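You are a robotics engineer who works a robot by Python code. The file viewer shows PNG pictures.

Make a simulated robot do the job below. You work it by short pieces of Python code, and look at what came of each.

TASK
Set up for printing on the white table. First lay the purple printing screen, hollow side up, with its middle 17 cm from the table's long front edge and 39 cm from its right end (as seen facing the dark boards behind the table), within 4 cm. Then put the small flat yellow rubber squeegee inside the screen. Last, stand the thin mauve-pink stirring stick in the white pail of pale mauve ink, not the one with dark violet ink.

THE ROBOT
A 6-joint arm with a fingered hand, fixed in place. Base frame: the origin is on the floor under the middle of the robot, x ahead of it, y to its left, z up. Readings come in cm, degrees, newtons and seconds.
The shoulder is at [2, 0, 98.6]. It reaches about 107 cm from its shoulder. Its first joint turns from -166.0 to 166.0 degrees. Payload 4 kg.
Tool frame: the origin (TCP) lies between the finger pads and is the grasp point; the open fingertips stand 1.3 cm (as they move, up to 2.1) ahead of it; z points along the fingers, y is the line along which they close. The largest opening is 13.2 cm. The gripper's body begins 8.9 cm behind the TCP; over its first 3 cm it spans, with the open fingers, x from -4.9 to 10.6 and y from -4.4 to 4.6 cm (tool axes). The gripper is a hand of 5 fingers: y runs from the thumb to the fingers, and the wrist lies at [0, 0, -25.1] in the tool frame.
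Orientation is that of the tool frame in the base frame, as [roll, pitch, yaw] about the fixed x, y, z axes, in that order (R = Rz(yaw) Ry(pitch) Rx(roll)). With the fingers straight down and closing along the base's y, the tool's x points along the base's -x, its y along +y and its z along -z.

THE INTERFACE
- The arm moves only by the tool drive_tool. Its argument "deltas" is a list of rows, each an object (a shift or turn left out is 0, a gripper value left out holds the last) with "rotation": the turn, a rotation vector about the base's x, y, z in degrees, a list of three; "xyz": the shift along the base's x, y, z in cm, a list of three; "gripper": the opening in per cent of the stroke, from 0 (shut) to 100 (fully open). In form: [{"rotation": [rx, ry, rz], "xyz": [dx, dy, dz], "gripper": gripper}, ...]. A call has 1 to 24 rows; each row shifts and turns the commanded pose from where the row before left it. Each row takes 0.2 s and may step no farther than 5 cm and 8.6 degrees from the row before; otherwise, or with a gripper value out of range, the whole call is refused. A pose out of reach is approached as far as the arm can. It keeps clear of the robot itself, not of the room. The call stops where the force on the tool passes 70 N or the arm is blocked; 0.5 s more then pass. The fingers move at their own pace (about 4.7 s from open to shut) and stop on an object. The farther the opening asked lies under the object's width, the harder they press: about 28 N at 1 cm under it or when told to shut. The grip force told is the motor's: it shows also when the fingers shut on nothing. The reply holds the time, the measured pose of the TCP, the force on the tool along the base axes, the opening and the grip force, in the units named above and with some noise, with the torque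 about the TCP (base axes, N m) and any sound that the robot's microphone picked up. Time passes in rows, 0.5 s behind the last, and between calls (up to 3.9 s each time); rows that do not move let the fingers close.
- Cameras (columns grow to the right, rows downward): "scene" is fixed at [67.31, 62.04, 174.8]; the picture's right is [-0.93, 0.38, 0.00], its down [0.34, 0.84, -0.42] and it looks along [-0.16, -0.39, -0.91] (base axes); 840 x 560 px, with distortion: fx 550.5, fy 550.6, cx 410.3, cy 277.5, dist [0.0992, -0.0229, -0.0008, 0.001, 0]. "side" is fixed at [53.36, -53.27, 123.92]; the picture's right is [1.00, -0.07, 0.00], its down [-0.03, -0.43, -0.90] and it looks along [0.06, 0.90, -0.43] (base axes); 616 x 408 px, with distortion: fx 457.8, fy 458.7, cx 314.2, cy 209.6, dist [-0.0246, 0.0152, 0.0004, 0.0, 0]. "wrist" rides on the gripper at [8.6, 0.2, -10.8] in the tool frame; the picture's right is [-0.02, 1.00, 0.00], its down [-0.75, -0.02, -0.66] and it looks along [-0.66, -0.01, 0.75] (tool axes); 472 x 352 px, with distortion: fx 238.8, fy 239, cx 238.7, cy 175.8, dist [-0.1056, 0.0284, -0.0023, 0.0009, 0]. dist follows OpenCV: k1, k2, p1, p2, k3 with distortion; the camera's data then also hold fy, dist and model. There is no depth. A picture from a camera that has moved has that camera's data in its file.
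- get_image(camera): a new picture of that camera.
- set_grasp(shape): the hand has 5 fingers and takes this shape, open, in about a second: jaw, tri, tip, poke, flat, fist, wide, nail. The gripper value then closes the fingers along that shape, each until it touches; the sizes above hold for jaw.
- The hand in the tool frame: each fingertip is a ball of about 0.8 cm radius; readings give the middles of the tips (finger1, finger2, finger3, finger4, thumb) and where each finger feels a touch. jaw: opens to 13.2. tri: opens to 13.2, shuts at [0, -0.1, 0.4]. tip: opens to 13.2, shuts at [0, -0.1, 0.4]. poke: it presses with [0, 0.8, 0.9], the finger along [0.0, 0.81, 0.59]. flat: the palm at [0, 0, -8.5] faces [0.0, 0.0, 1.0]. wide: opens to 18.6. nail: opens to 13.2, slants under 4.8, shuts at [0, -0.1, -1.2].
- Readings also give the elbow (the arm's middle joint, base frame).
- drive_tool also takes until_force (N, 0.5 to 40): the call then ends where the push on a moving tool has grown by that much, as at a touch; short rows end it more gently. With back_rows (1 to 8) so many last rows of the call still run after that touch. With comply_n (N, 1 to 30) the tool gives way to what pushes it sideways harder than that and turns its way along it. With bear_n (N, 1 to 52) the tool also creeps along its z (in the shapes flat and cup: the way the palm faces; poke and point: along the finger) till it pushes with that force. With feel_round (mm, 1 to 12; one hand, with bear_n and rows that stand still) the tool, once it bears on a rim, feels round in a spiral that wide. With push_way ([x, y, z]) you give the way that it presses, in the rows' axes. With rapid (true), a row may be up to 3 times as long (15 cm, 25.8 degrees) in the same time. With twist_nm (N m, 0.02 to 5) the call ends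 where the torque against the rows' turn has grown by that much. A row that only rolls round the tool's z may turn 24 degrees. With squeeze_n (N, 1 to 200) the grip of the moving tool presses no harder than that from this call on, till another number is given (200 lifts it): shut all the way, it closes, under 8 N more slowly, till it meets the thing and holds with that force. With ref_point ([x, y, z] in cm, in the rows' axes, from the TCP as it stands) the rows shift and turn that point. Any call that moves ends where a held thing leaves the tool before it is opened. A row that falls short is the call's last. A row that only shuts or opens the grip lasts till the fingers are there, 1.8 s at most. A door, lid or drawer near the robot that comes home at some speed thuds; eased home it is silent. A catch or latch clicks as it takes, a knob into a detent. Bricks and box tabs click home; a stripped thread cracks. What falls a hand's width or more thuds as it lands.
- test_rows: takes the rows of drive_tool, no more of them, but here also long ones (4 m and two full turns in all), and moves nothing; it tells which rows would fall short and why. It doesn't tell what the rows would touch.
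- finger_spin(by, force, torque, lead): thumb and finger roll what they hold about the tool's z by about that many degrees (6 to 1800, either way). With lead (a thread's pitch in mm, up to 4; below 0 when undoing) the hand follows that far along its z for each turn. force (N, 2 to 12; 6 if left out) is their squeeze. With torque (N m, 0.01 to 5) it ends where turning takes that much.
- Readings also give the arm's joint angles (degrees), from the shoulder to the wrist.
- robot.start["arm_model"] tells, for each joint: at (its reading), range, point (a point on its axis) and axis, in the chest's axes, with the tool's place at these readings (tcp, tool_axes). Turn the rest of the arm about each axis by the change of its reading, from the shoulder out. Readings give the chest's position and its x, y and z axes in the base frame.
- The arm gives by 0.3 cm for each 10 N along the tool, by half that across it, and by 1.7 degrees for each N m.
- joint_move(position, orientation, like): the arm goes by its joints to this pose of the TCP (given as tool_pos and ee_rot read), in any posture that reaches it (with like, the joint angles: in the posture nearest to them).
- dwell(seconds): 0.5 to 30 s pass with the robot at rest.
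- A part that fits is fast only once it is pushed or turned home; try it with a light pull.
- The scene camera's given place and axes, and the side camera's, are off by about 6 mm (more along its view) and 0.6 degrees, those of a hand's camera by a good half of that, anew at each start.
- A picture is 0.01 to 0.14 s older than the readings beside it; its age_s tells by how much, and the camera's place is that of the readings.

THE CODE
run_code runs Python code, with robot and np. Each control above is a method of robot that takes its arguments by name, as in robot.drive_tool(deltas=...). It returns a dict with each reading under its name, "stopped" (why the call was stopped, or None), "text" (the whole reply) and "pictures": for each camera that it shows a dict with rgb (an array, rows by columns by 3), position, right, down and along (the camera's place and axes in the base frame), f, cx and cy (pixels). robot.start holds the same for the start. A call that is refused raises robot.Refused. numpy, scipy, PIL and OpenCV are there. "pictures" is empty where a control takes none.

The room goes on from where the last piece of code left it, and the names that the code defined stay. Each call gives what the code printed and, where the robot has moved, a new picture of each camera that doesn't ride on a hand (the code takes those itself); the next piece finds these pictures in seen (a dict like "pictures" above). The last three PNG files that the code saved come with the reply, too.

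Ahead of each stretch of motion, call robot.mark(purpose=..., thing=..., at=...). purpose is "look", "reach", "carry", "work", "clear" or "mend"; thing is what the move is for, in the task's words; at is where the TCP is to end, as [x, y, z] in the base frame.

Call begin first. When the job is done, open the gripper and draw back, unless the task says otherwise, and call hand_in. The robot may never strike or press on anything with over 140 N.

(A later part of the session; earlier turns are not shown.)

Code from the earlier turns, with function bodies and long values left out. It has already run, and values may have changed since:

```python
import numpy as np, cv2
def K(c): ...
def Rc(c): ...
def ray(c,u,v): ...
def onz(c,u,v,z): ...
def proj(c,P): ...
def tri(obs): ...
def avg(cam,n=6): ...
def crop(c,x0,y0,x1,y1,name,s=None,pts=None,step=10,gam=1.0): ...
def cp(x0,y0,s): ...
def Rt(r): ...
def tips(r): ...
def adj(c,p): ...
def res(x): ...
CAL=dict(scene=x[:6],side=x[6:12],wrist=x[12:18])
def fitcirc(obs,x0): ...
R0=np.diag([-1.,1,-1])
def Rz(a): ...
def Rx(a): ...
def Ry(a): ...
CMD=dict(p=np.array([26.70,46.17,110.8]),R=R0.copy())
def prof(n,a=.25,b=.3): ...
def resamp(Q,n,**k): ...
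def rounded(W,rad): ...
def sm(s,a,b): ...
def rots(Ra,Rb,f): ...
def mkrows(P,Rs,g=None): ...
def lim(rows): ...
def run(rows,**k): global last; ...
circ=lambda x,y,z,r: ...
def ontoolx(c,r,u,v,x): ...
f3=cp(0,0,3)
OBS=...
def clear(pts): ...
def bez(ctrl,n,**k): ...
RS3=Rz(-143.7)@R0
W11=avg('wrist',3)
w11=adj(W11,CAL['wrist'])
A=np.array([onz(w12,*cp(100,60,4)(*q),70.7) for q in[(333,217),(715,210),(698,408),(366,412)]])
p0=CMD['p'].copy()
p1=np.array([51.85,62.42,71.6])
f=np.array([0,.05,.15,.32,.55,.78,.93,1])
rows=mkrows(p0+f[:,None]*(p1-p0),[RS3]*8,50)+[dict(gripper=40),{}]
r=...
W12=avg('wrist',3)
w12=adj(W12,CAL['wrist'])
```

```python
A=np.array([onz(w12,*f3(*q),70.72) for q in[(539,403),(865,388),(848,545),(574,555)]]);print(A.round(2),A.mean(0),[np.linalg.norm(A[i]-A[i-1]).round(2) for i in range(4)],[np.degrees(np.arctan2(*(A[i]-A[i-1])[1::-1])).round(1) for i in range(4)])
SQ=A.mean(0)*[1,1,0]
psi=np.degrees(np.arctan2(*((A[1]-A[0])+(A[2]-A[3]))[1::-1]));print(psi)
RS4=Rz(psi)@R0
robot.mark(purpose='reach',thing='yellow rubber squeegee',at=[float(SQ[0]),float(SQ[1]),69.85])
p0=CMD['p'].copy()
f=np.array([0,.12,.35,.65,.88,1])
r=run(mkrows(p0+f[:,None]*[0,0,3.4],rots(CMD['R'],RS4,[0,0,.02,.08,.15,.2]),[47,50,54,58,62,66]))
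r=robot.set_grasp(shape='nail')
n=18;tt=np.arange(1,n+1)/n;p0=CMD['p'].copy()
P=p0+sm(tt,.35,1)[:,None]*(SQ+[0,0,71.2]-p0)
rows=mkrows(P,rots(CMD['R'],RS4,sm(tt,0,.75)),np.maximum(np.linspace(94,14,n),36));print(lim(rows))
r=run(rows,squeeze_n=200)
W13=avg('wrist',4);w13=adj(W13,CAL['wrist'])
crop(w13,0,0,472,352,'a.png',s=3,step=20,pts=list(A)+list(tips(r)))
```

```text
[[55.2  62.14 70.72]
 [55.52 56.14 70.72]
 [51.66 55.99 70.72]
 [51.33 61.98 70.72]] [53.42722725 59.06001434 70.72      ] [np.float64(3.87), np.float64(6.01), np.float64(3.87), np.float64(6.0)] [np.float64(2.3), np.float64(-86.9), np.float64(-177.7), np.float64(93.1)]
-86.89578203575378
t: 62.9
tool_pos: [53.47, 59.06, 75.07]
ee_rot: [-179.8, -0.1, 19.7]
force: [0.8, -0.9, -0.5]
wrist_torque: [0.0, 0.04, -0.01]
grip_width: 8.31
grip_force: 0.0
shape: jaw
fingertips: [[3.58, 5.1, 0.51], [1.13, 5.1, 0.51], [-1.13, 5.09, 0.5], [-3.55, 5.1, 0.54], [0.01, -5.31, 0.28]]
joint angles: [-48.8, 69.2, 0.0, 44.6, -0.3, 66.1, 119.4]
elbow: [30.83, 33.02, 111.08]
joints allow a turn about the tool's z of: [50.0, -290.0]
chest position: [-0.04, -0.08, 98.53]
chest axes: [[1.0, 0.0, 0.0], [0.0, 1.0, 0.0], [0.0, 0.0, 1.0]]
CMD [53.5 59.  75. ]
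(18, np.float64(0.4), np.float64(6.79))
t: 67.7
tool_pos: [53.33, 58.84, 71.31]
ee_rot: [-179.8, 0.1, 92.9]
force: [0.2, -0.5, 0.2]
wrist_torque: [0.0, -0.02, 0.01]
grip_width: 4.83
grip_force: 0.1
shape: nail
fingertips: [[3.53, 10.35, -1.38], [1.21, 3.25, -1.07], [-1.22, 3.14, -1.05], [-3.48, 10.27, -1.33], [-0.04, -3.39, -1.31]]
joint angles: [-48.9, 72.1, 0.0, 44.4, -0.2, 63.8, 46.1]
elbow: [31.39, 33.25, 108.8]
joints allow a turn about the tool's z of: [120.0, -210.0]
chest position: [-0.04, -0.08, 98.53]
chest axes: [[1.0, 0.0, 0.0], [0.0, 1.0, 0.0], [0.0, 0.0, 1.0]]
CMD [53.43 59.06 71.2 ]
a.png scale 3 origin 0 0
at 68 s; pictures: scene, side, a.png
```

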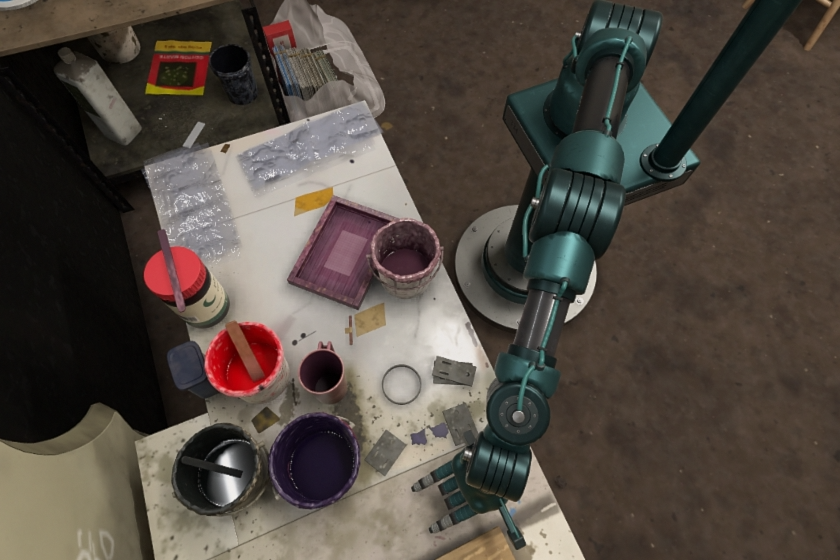

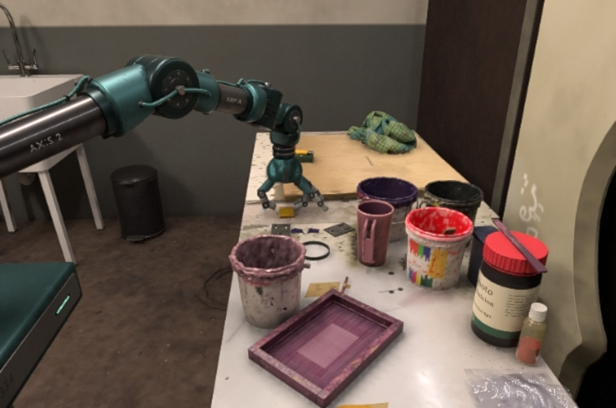

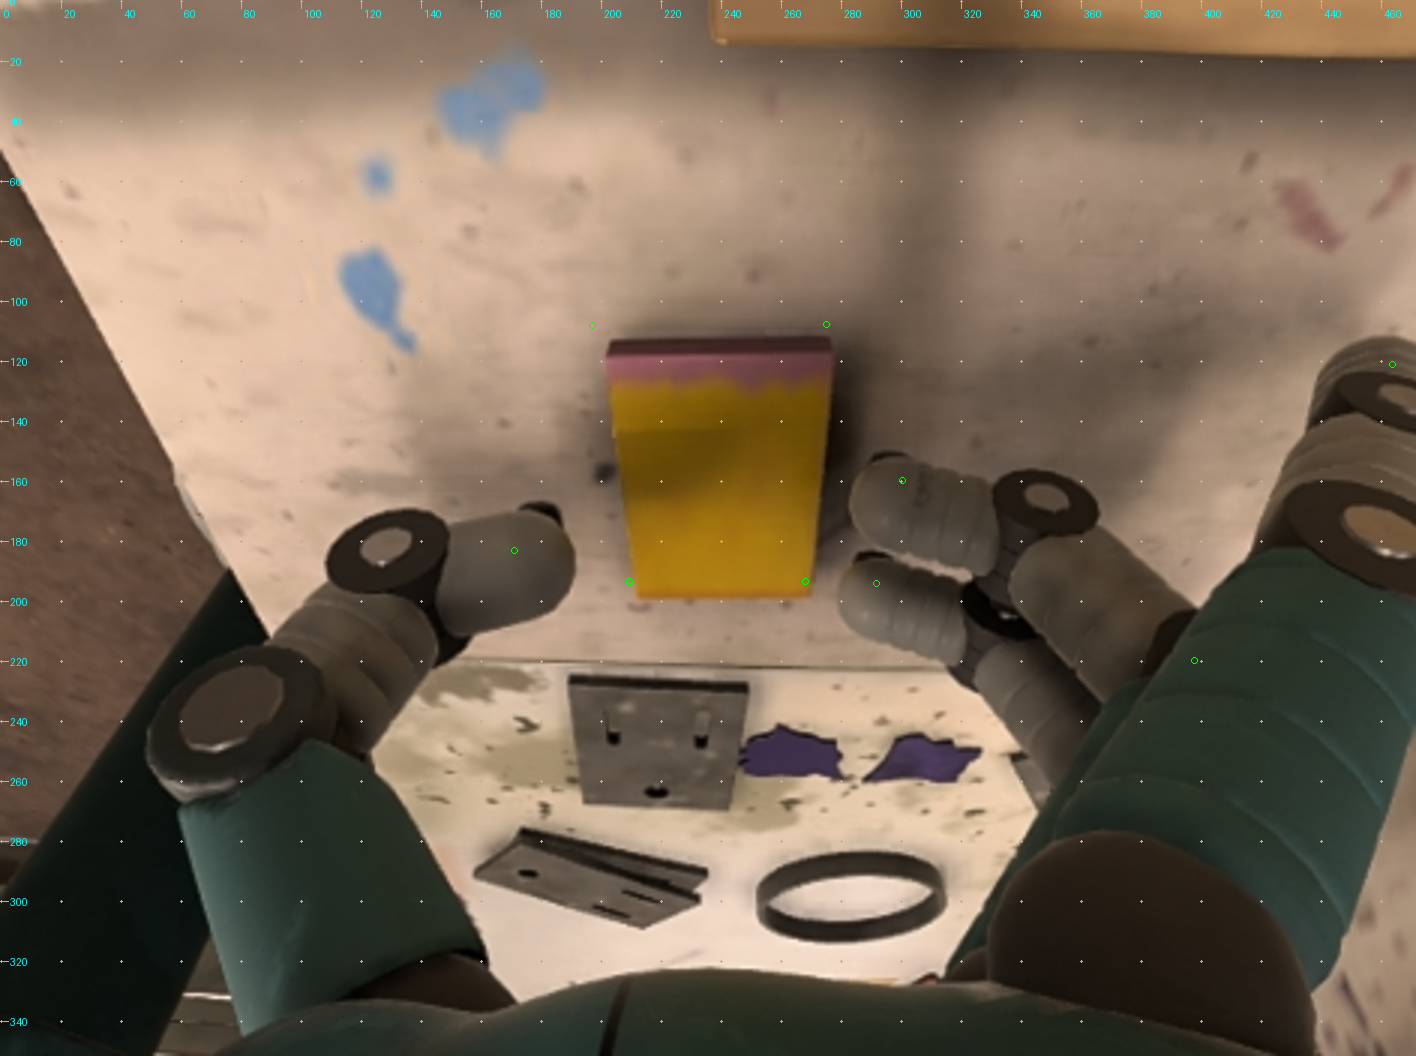

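```python
A=np.array([onz(w13,*f3(*q),70.7) for q in[(607,356),(834,352),(810,597),(637,597)]]);c=A.mean(0)
print(c,Rt(r).T@(c-np.array(r['tool_pos'])))
rows=[dict(xyz=[.12,-.05,-.3]),dict(xyz=[.12,-.05,-.4])]+[dict(xyz=[0,0,-.2])]*7
r=run(rows,until_force=3)
W13=avg('wrist',2);w13=adj(W13,CAL['wrist'])
crop(w13,100,80,400,270,'a.png',s=4,step=20)
px=W13['rgb'][150:200,222:260].reshape(-1,3).astype(float);yel=np.mean((px[:,0]>2.5*px[:,2])&(px[:,1]>1.8*px[:,2]));print('yellow share',yel)
if r['stopped'] and r['tool_pos'][2]<70.15 and yel>.8:
    r=run([dict(gripper=0),{},{}],squeeze_n=5,bear_n=3)
    W14=avg('wrist',3);w14=adj(W14,CAL['wrist'])
    crop(w14,100,80,400,270,'b.png',s=4,step=20)
crop(adj(avg('side',4),CAL['side']),240,160,340,240,'c.png',s=10)
```

```text
[53.59904777 58.54218038 70.7       ] [-0.30998501  0.25576529  0.60965288]
t: 69.9
tool_pos: [53.64, 58.81, 69.76]
ee_rot: [-179.8, 0.1, 92.8]
force: [0.0, 0.2, -0.3]
wrist_torque: [0.02, -0.04, -0.03]
grip_width: 4.83
grip_force: 0.0
shape: nail
fingertips: [[3.53, 10.35, -1.38], [1.21, 3.25, -1.07], [-1.23, 3.13, -1.12], [-3.48, 10.27, -1.33], [-0.04, -3.39, -1.31]]
touch: [-, [1.18, 2.78, -0.22], -, -, -]
joint angles: [-48.6, 73.6, 0.0, 43.5, -0.1, 63.1, 45.9]
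elbow: [31.65, 33.49, 107.53]
joints allow a turn about the tool's z of: [120.0, -210.0]
chest position: [-0.04, -0.08, 98.53]
chest axes: [[1.0, 0.0, 0.0], [0.0, 1.0, 0.0], [0.0, 0.0, 1.0]]
stopped in row 8: the force on the tool changed by as much as was asked; the commanded pose now lies on the row's line, as far along as the tool got
CMD [53.64 58.81 69.76]
a.png scale 4 origin 100 80
yellow share 1.0
t: 72.2
tool_pos: [53.83, 58.88, 69.96]
ee_rot: [179.3, -0.1, 92.7]
force: [2.5, 0.6, 4.8]
mean force: [2.07, 0.05, 4.44]
wrist_torque: [0.02, -0.48, 0.0]
grip_width: 3.36
grip_force: 5.1
shape: nail
fingertips: [[3.5, 9.5, -0.58], [1.25, 2.36, -1.14], [-1.25, 2.41, -1.13], [-3.49, 9.44, -0.53], [-0.05, -2.83, -1.3]]
touch: [[3.5, 9.52, 0.11], [1.19, 1.73, -1.0], [-1.2, 1.74, -1.0], [-3.51, 9.56, 0.05], [0.03, -2.06, -0.97]]
joint angles: [-48.9, 73.0, 0.0, 44.4, 1.1, 62.1, 45.1]
elbow: [31.44, 33.69, 107.95]
joints allow a turn about the tool's z of: [120.0, -210.0]
chest position: [-0.04, -0.09, 98.53]
chest axes: [[1.0, 0.0, 0.0], [0.0, 1.0, 0.0001], [0.0, -0.0001, 1.0]]
CMD [53.83 58.88 69.96]
b.png scale 4 origin 100 80
c.png scale 10 origin 240 160
at 72 s; pictures: scene, side, a.png, b.png, c.png
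```

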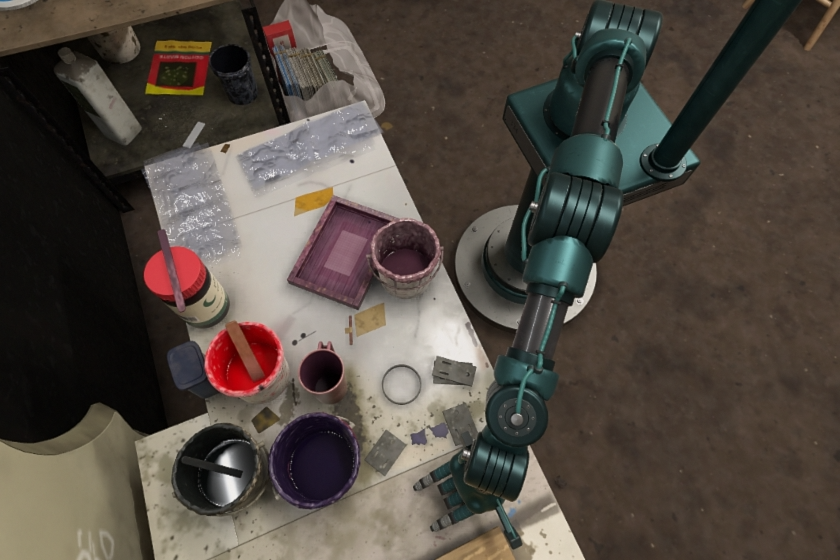

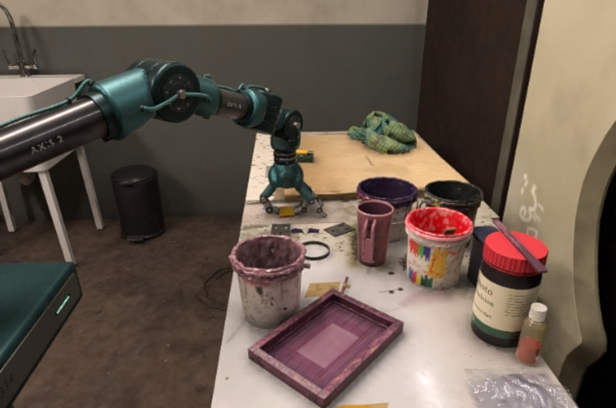

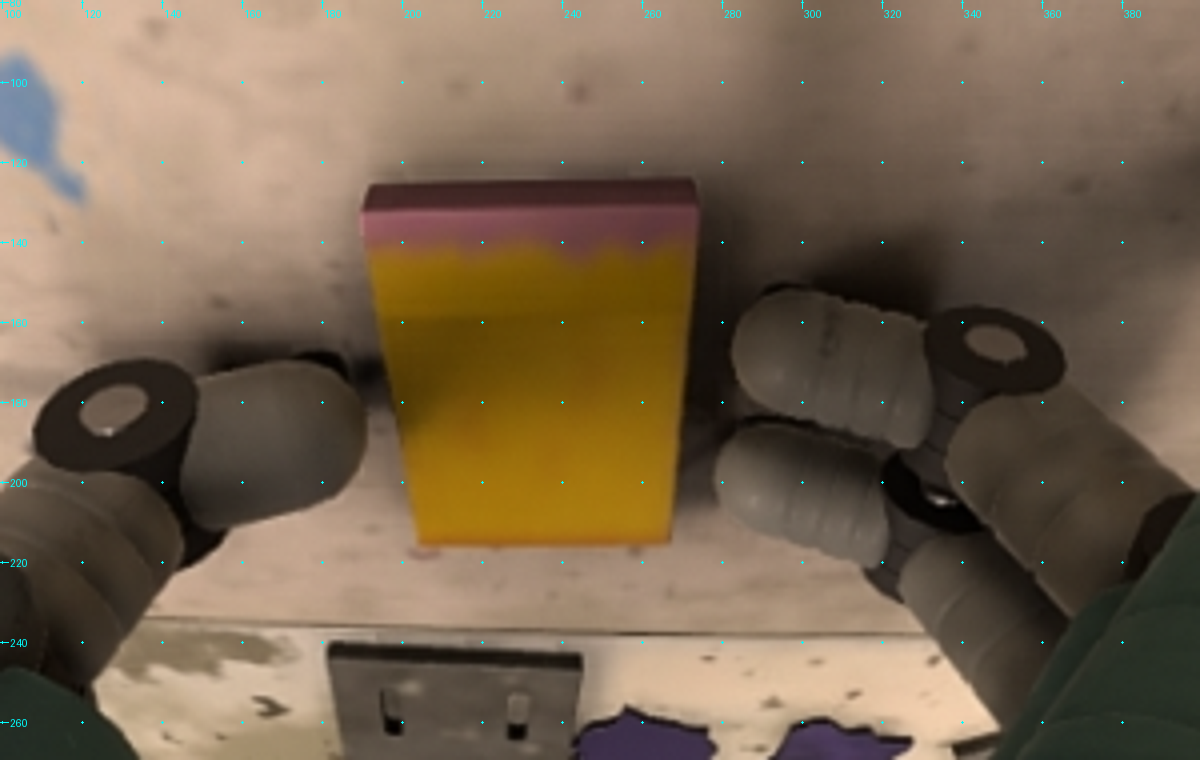

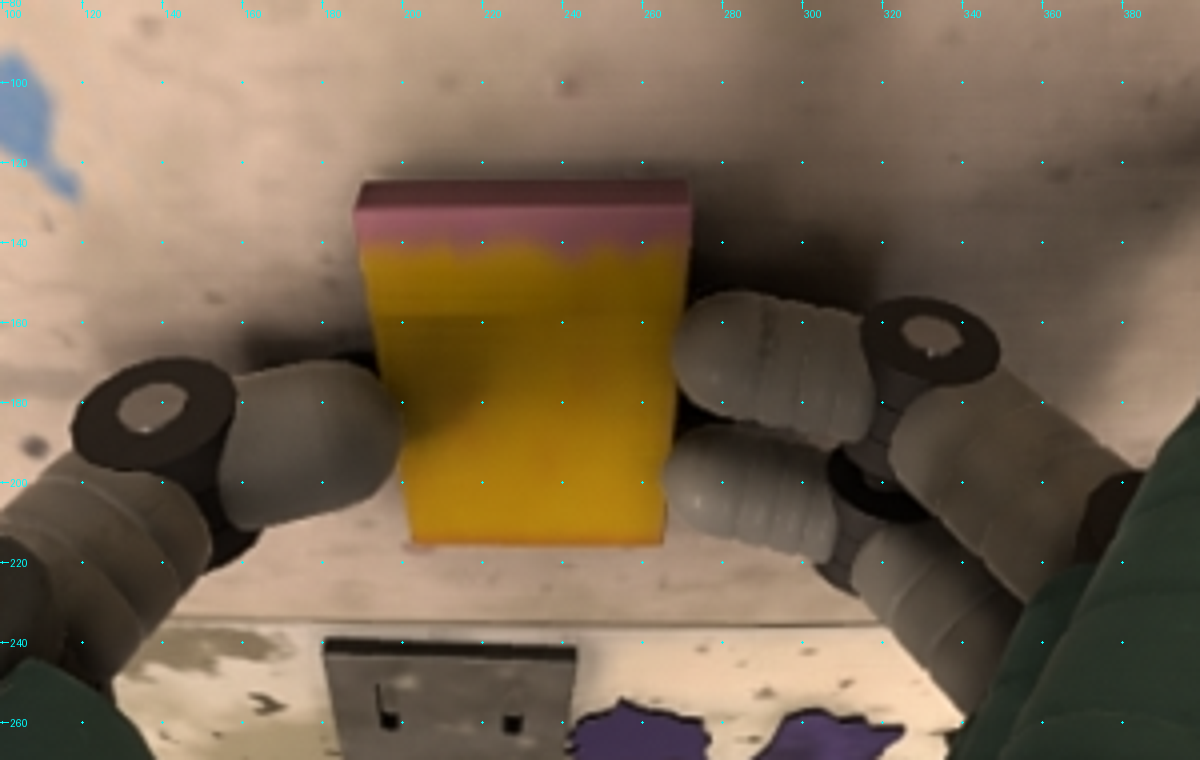

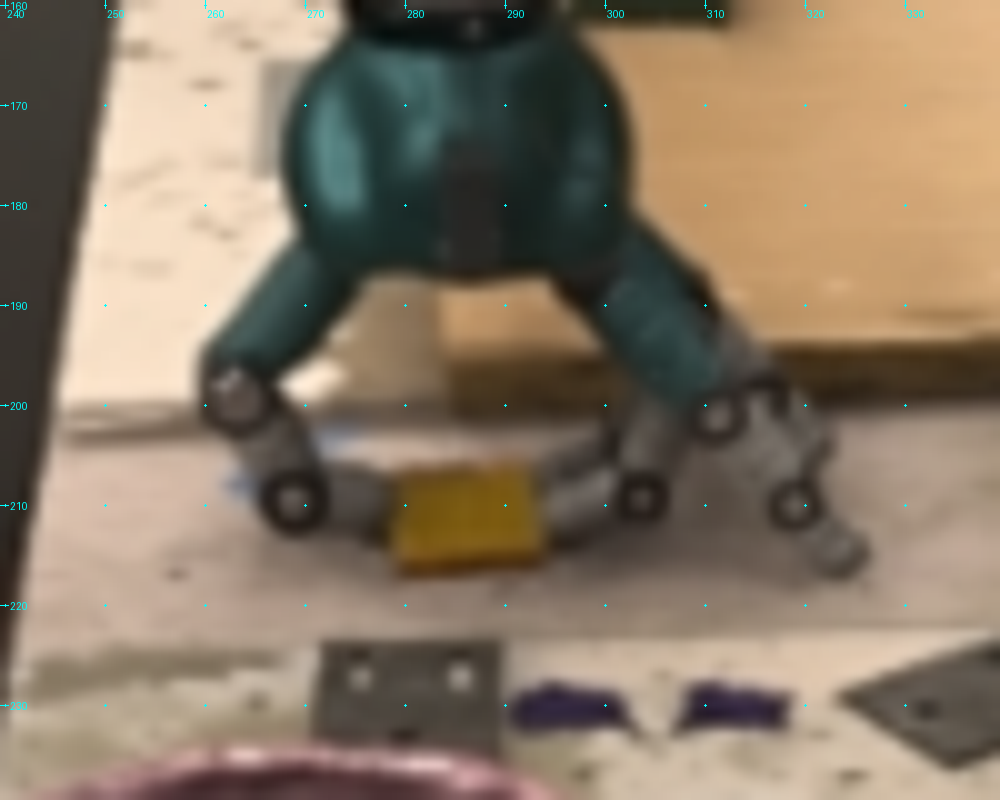

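```python
robot.mark(purpose='carry',thing='yellow rubber squeegee',at=[62.4,7.2,70.2])
CMD['p']=np.array([53.67,58.96,69.8]);CMD['R']=RS4
r=run([dict(xyz=[0,0,.5])]+[dict(xyz=[0,0,.8])]*3)
Wa=avg('wrist',1);W15=avg('wrist',12);Wb=avg('wrist',2)
crop(adj(Wa,CAL['wrist']),100,80,400,270,'a.png',s=4,step=20)
crop(adj(Wb,CAL['wrist']),100,80,400,270,'b.png',s=4,step=20)
I15=adj(avg('side',6),CAL['side'])
crop(I15,240,150,340,230,'c.png',s=10,pts=tips(r))
```

```text
t: 73.5
tool_pos: [53.65, 58.81, 72.5]
ee_rot: [179.9, 0.2, 93.1]
force: [-0.3, 0.1, 0.5]
wrist_torque: [0.02, -0.02, 0.03]
grip_width: 3.36
grip_force: 4.8
shape: nail
fingertips: [[3.51, 8.43, 0.04], [1.25, 2.36, -1.14], [-1.25, 2.41, -1.13], [-3.5, 8.46, 0.0], [-0.05, -2.83, -1.3]]
touch: [-, [1.14, 1.72, -0.94], [-1.19, 1.67, -1.03], -, [0.05, -2.17, -0.87]]
joint angles: [-48.8, 71.2, 0.0, 44.1, 0.6, 64.8, 45.1]
elbow: [31.09, 33.69, 109.42]
joints allow a turn about the tool's z of: [120.0, -210.0]
chest position: [-0.04, -0.08, 98.53]
chest axes: [[1.0, 0.0, 0.0], [0.0, 1.0, 0.0], [0.0, 0.0, 1.0]]
CMD [53.67 58.96 72.7 ]
a.png scale 4 origin 100 80
b.png scale 4 origin 100 80
c.png scale 10 origin 240 150
at 74 s; pictures: scene, side, a.png, b.png, c.png
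```

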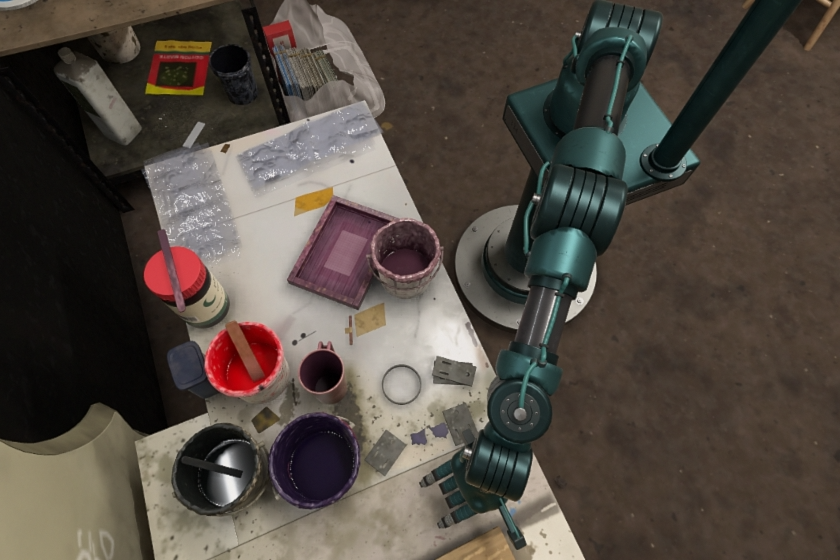

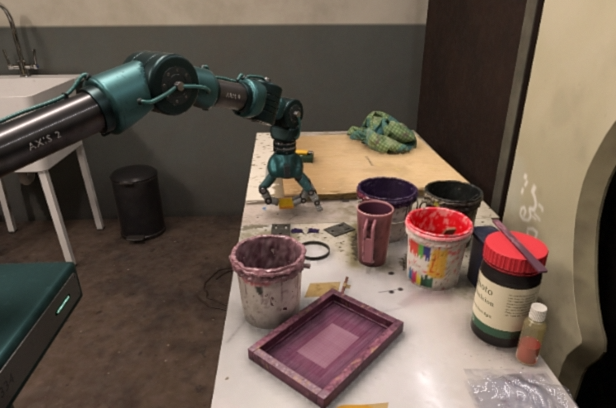

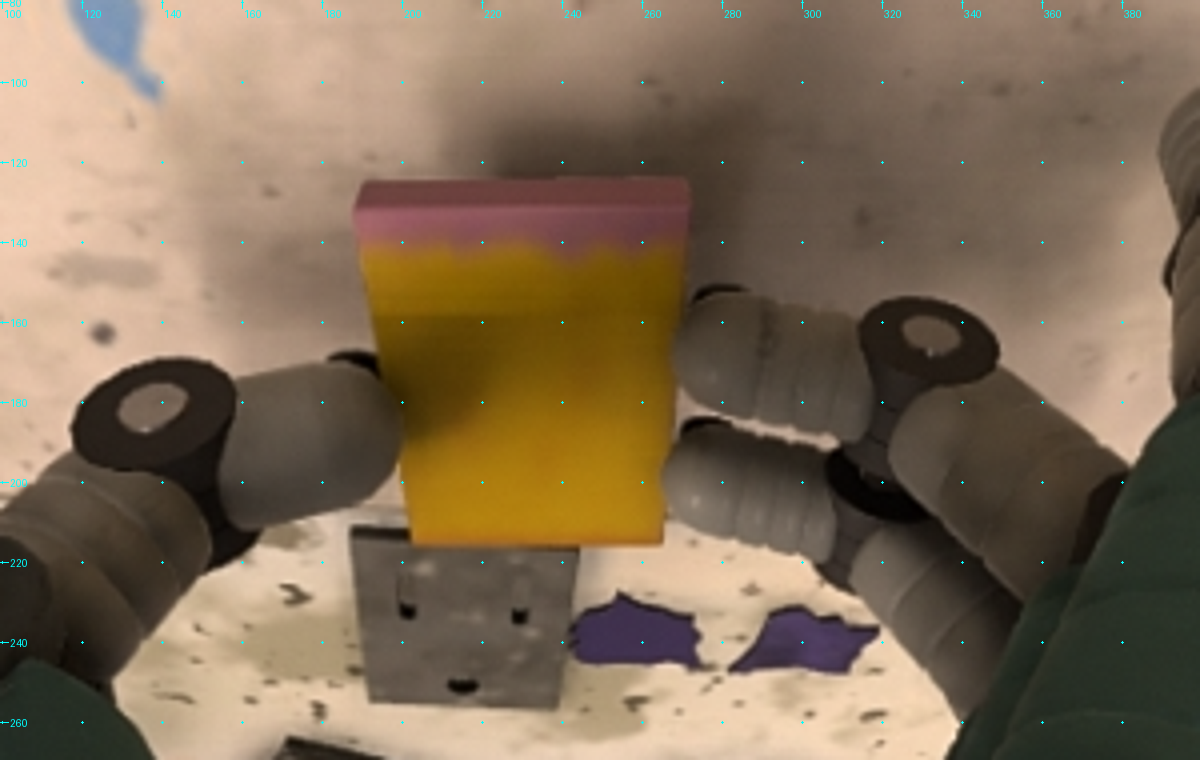

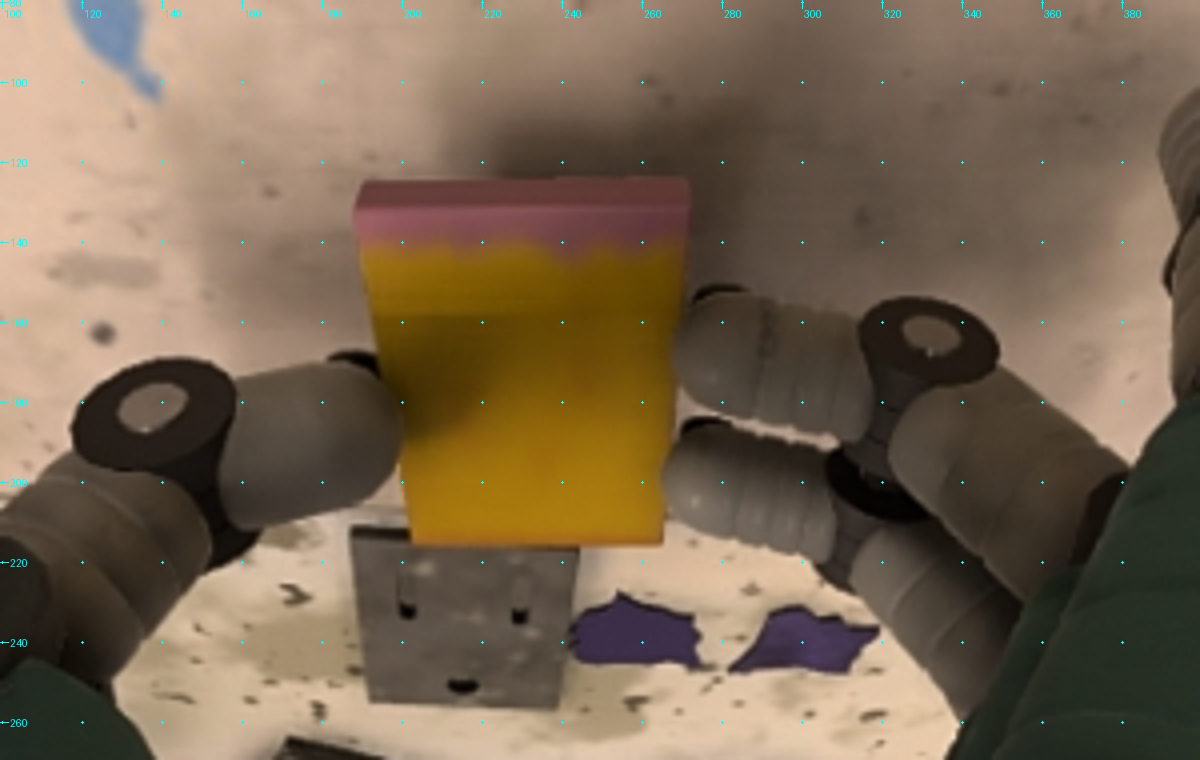

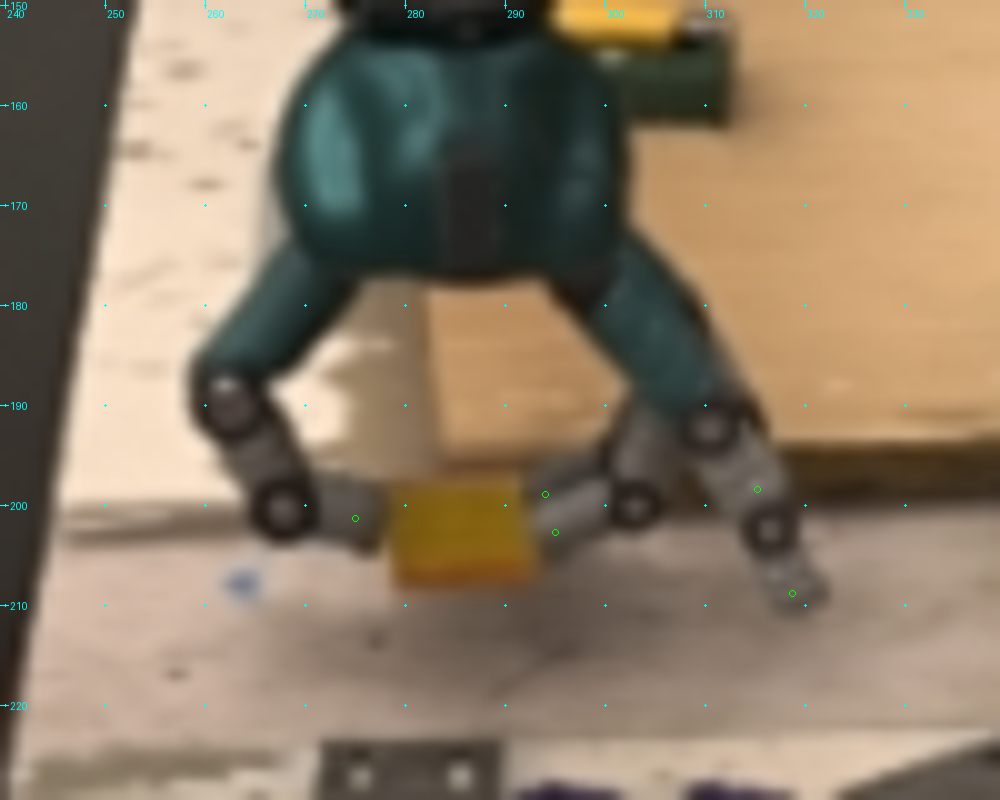

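```python
S15=adj(avg('scene',8),CAL['scene'])
cs=np.array([59.96,6.81,0]);th=np.radians(45.9);ea=np.array([np.cos(th),np.sin(th),0]);en=np.array([np.sin(th),-np.cos(th),0])
scr=[cs+i*a*ea+j*b*en+[0,0,72.35] for a,b in((10.98,7.92),(9.68,6.6)) for i in(-1,1) for j in(-1,1)]
crop(S15,270,185,450,320,'a.png',s=7,pts=scr);crop(I15,235,280,415,408,'b.png',s=7,pts=scr)
def chain(pts,r):
    pts=np.array(pts,float);return [[*(a+(b-a)*t),r] for a,b in zip(pts[:-1],pts[1:]) for t in np.linspace(0,1,6)]
body=[[x,y,z,1.5] for x in np.linspace(-3.6,3.6,5) for y in np.linspace(-3.1,3.1,5) for z in(-10.3,-12,-14)]+[[0,0,z,4.2] for z in(-17,-20,-23)]+[[0,0,-25.1,6]]+chain([[-5.8,0,-11],[-5.8,0,-14]],1.3)+chain([[4,0,-13],[9,0,-12]],1)+[[9.3,0,-11.8,2.1]]
def hand_nail(spare=(8.45,0)):
    H=body+chain([[0,-3,-9.5],[0,-6.5,-5],[0,-5.9,-1.6],[0,-3.4,-1.3]],1.2)
    for x in(-1.2,1.2): H=H+chain([[x,3,-9.5],[x,6,-5.3],[x,5.4,-2],[x,3.2,-1.1]],.95)
    for x in(-3.5,3.5): H=H+chain([[x,3,-9.5],[x,6.5,-5.3],[x,*spare]],.9)
    return np.array(H)
def hclear(H,p,R):
    pts=p+H[:,:3]@R.T;out={}
    for k,(x,y,rr,zt) in OBS.items():
        dr=np.linalg.norm(pts[:,:2]-[x,y],axis=1)-rr;dz=pts[:,2]-zt
        out[k]=(np.where((dr>0)&(dz>0),np.hypot(dr,dz),np.maximum(dr,dz))-H[:,3]).min()
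    k=min(out,key=out.get);return k,float(round(out[k],1))
RQ=Rz(-224.1)@R0@Rx(-5.5)
print('tool y',RQ[:,1].round(2),'tool x',RQ[:,0].round(2))
pq=cs+2.0*ea+1.4*en
print(pq,hclear(hand_nail(),pq+[0,0,70.2],RQ))
p0=CMD['p'].copy()
P,s_=resamp(rounded([p0,[55,50,87.5],[62.8,9.5,88],pq+[0,0,76]],[14,10]),24,a=.15,b=.3)
tt=np.arange(1,25)/24
Rs=rots(RS4,RQ,sm(tt,.04,.92))
print([hclear(hand_nail(),p,R) for p,R in zip(P,Rs)]);print(P.round(1))
rows=mkrows(P,Rs);print(lim(rows));print(robot.test_rows(deltas=rows)['text'])
```

```text
a.png scale 7 origin 270 185
b.png scale 7 origin 235 280
tool y [-0.69 -0.71  0.1 ] tool x [ 0.72 -0.7   0.  ]
[62.35720241  7.27197468  0.        ] ('lug', 1.3)
[('violet', 9.5), ('violet', 8.8), ('violet', 8.0), ('violet', 7.4), ('violet', 6.8), ('violet', 5.3), ('violet', 5.2), ('mug', 6.3), ('mug', 4.6), ('mug', 4.4), ('mug', 5.6), ('pail', 4.9), ('pail', 4.4), ('pail', 4.4), ('pail', 4.5), ('pail', 4.9), ('pail', 5.3), ('pail', 5.7), ('pail', 5.8), ('pail', 5.7), ('pail', 5.2), ('pail', 4.6), ('pail', 3.9), ('pail', 3.6)]
[[53.7 58.6 73.3]
 [53.9 57.6 75. ]
 [54.1 56.  77.4]
 [54.4 54.  79.9]
 [54.8 51.7 82.2]
 [55.3 49.1 84.1]
 [55.8 46.3 85.6]
 [56.3 43.3 86.7]
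 [56.9 40.2 87.4]
 [57.5 37.  87.7]
 [58.1 33.8 87.7]
 [58.7 30.6 87.7]
 [59.4 27.4 87.8]
 [60.  24.2 87.8]
 [60.6 21.  87.9]
 [61.2 17.8 87.8]
 [61.8 14.6 87.2]
 [62.2 11.8 85.8]
 [62.4  9.8 83.6]
 [62.5  8.5 81.2]
 [62.5  7.9 79. ]
 [62.4  7.5 77.4]
 [62.4  7.3 76.3]
 [62.4  7.3 76. ]]
(24, np.float64(3.26), np.float64(8.12))
every row is in reach
fingertips at the last pose, as now bent (base frame): [[59.1, -1.3, 76.7], [61.7, 4.7, 77.2], [60.0, 6.3, 77.2], [54.0, 3.5, 76.7], [64.5, 9.3, 76.9]]
at 74 s; pictures: scene, side, a.png, b.png
```

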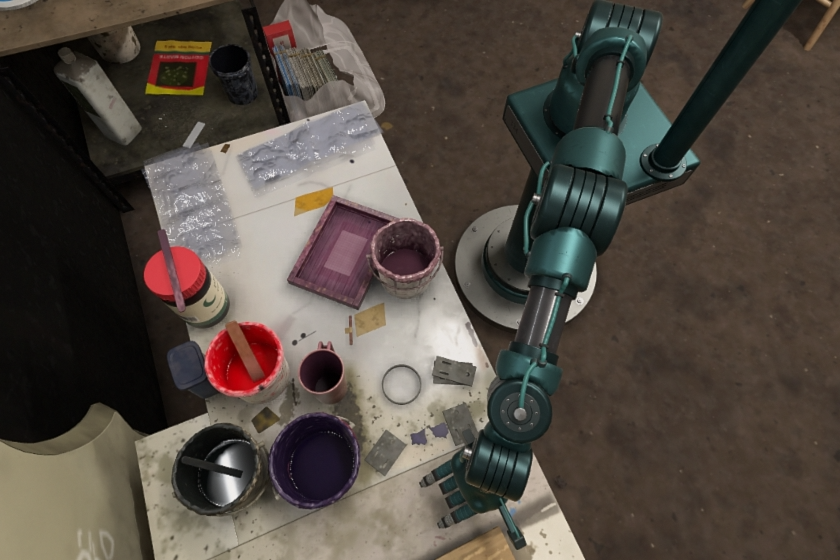

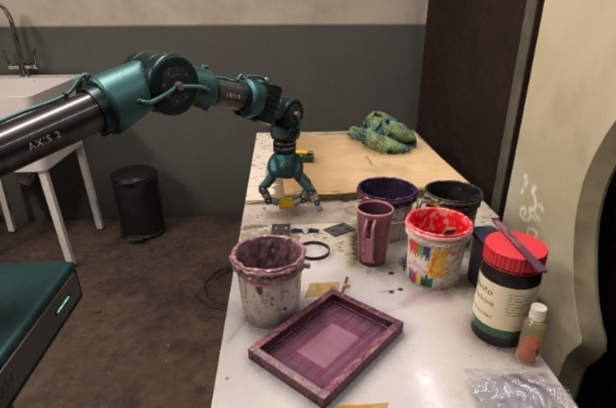

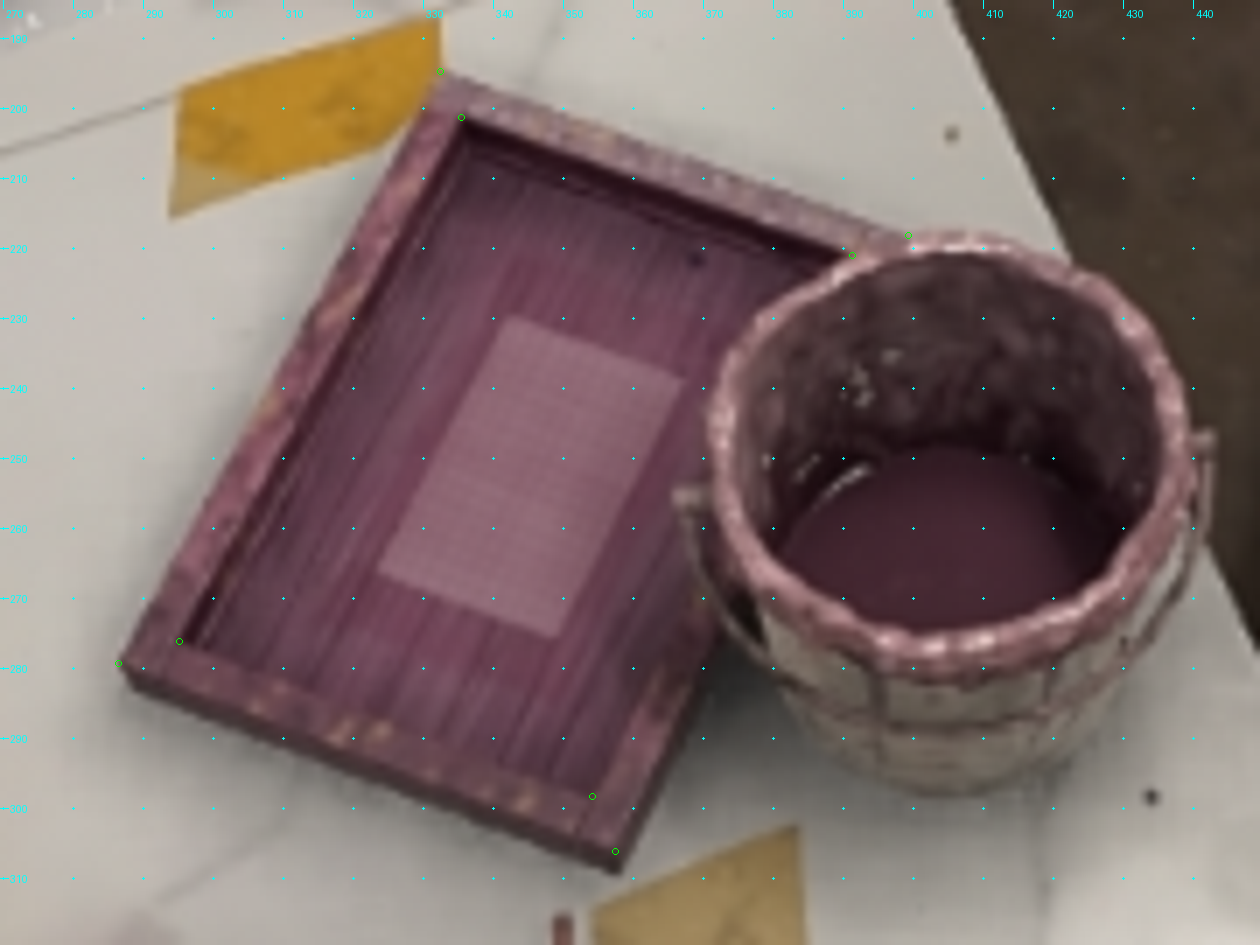

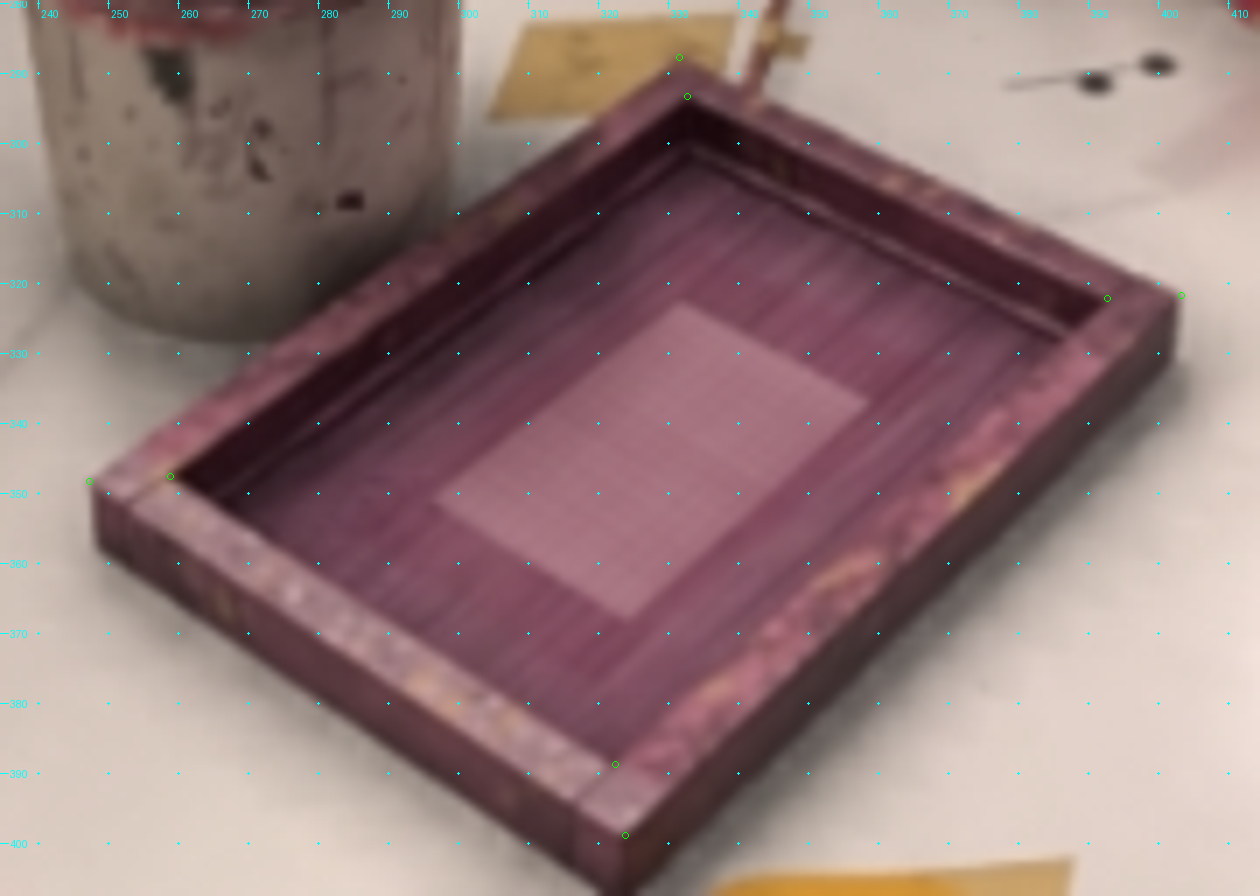

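```python
r=run(rows)
W16=avg('wrist',4);w16=adj(W16,CAL['wrist'])
crop(w16,0,0,472,352,'a.png',s=3,step=20,pts=scr)
I16=adj(avg('side',4),CAL['side']);S16=adj(avg('scene',4),CAL['scene'])
Hn=hand_nail();hp=np.array(r['tool_pos'])+Hn[:,:3]@Rt(r).T
crop(I16,235,180,435,408,'b.png',s=5,pts=hp[75:]);crop(S16,270,160,450,320,'c.png',s=7,pts=hp[75:])
```

```text
t: 78.7
tool_pos: [62.53, 7.06, 75.82]
ee_rot: [174.5, -0.2, -44.1]
force: [0.4, 0.1, 0.4]
wrist_torque: [-0.01, 0.03, 0.0]
grip_width: 3.32
grip_force: 5.3
shape: nail
fingertips: [[3.57, 8.24, 0.23], [1.25, 2.36, -1.14], [-1.25, 2.41, -1.13], [-3.46, 8.22, 0.16], [-0.05, -2.83, -1.3]]
touch: [-, [1.24, 1.73, -1.01], [-1.13, 1.67, -1.02], -, [0.01, -2.16, -0.92]]
joint angles: [-8.8, 48.5, 0.0, 91.7, 4.8, 43.9, 139.6]
elbow: [38.27, 5.83, 125.53]
joints allow a turn about the tool's z of: [30.0, -310.0]
chest position: [-0.04, -0.08, 98.53]
chest axes: [[1.0, 0.0, 0.0], [0.0, 1.0, 0.0], [0.0, 0.0, 1.0]]
CMD [62.36  7.27 76.  ]
a.png scale 3 origin 0 0
b.png scale 5 origin 235 180
c.png scale 7 origin 270 160
at 79 s; pictures: scene, side, a.png, b.png, c.png
```

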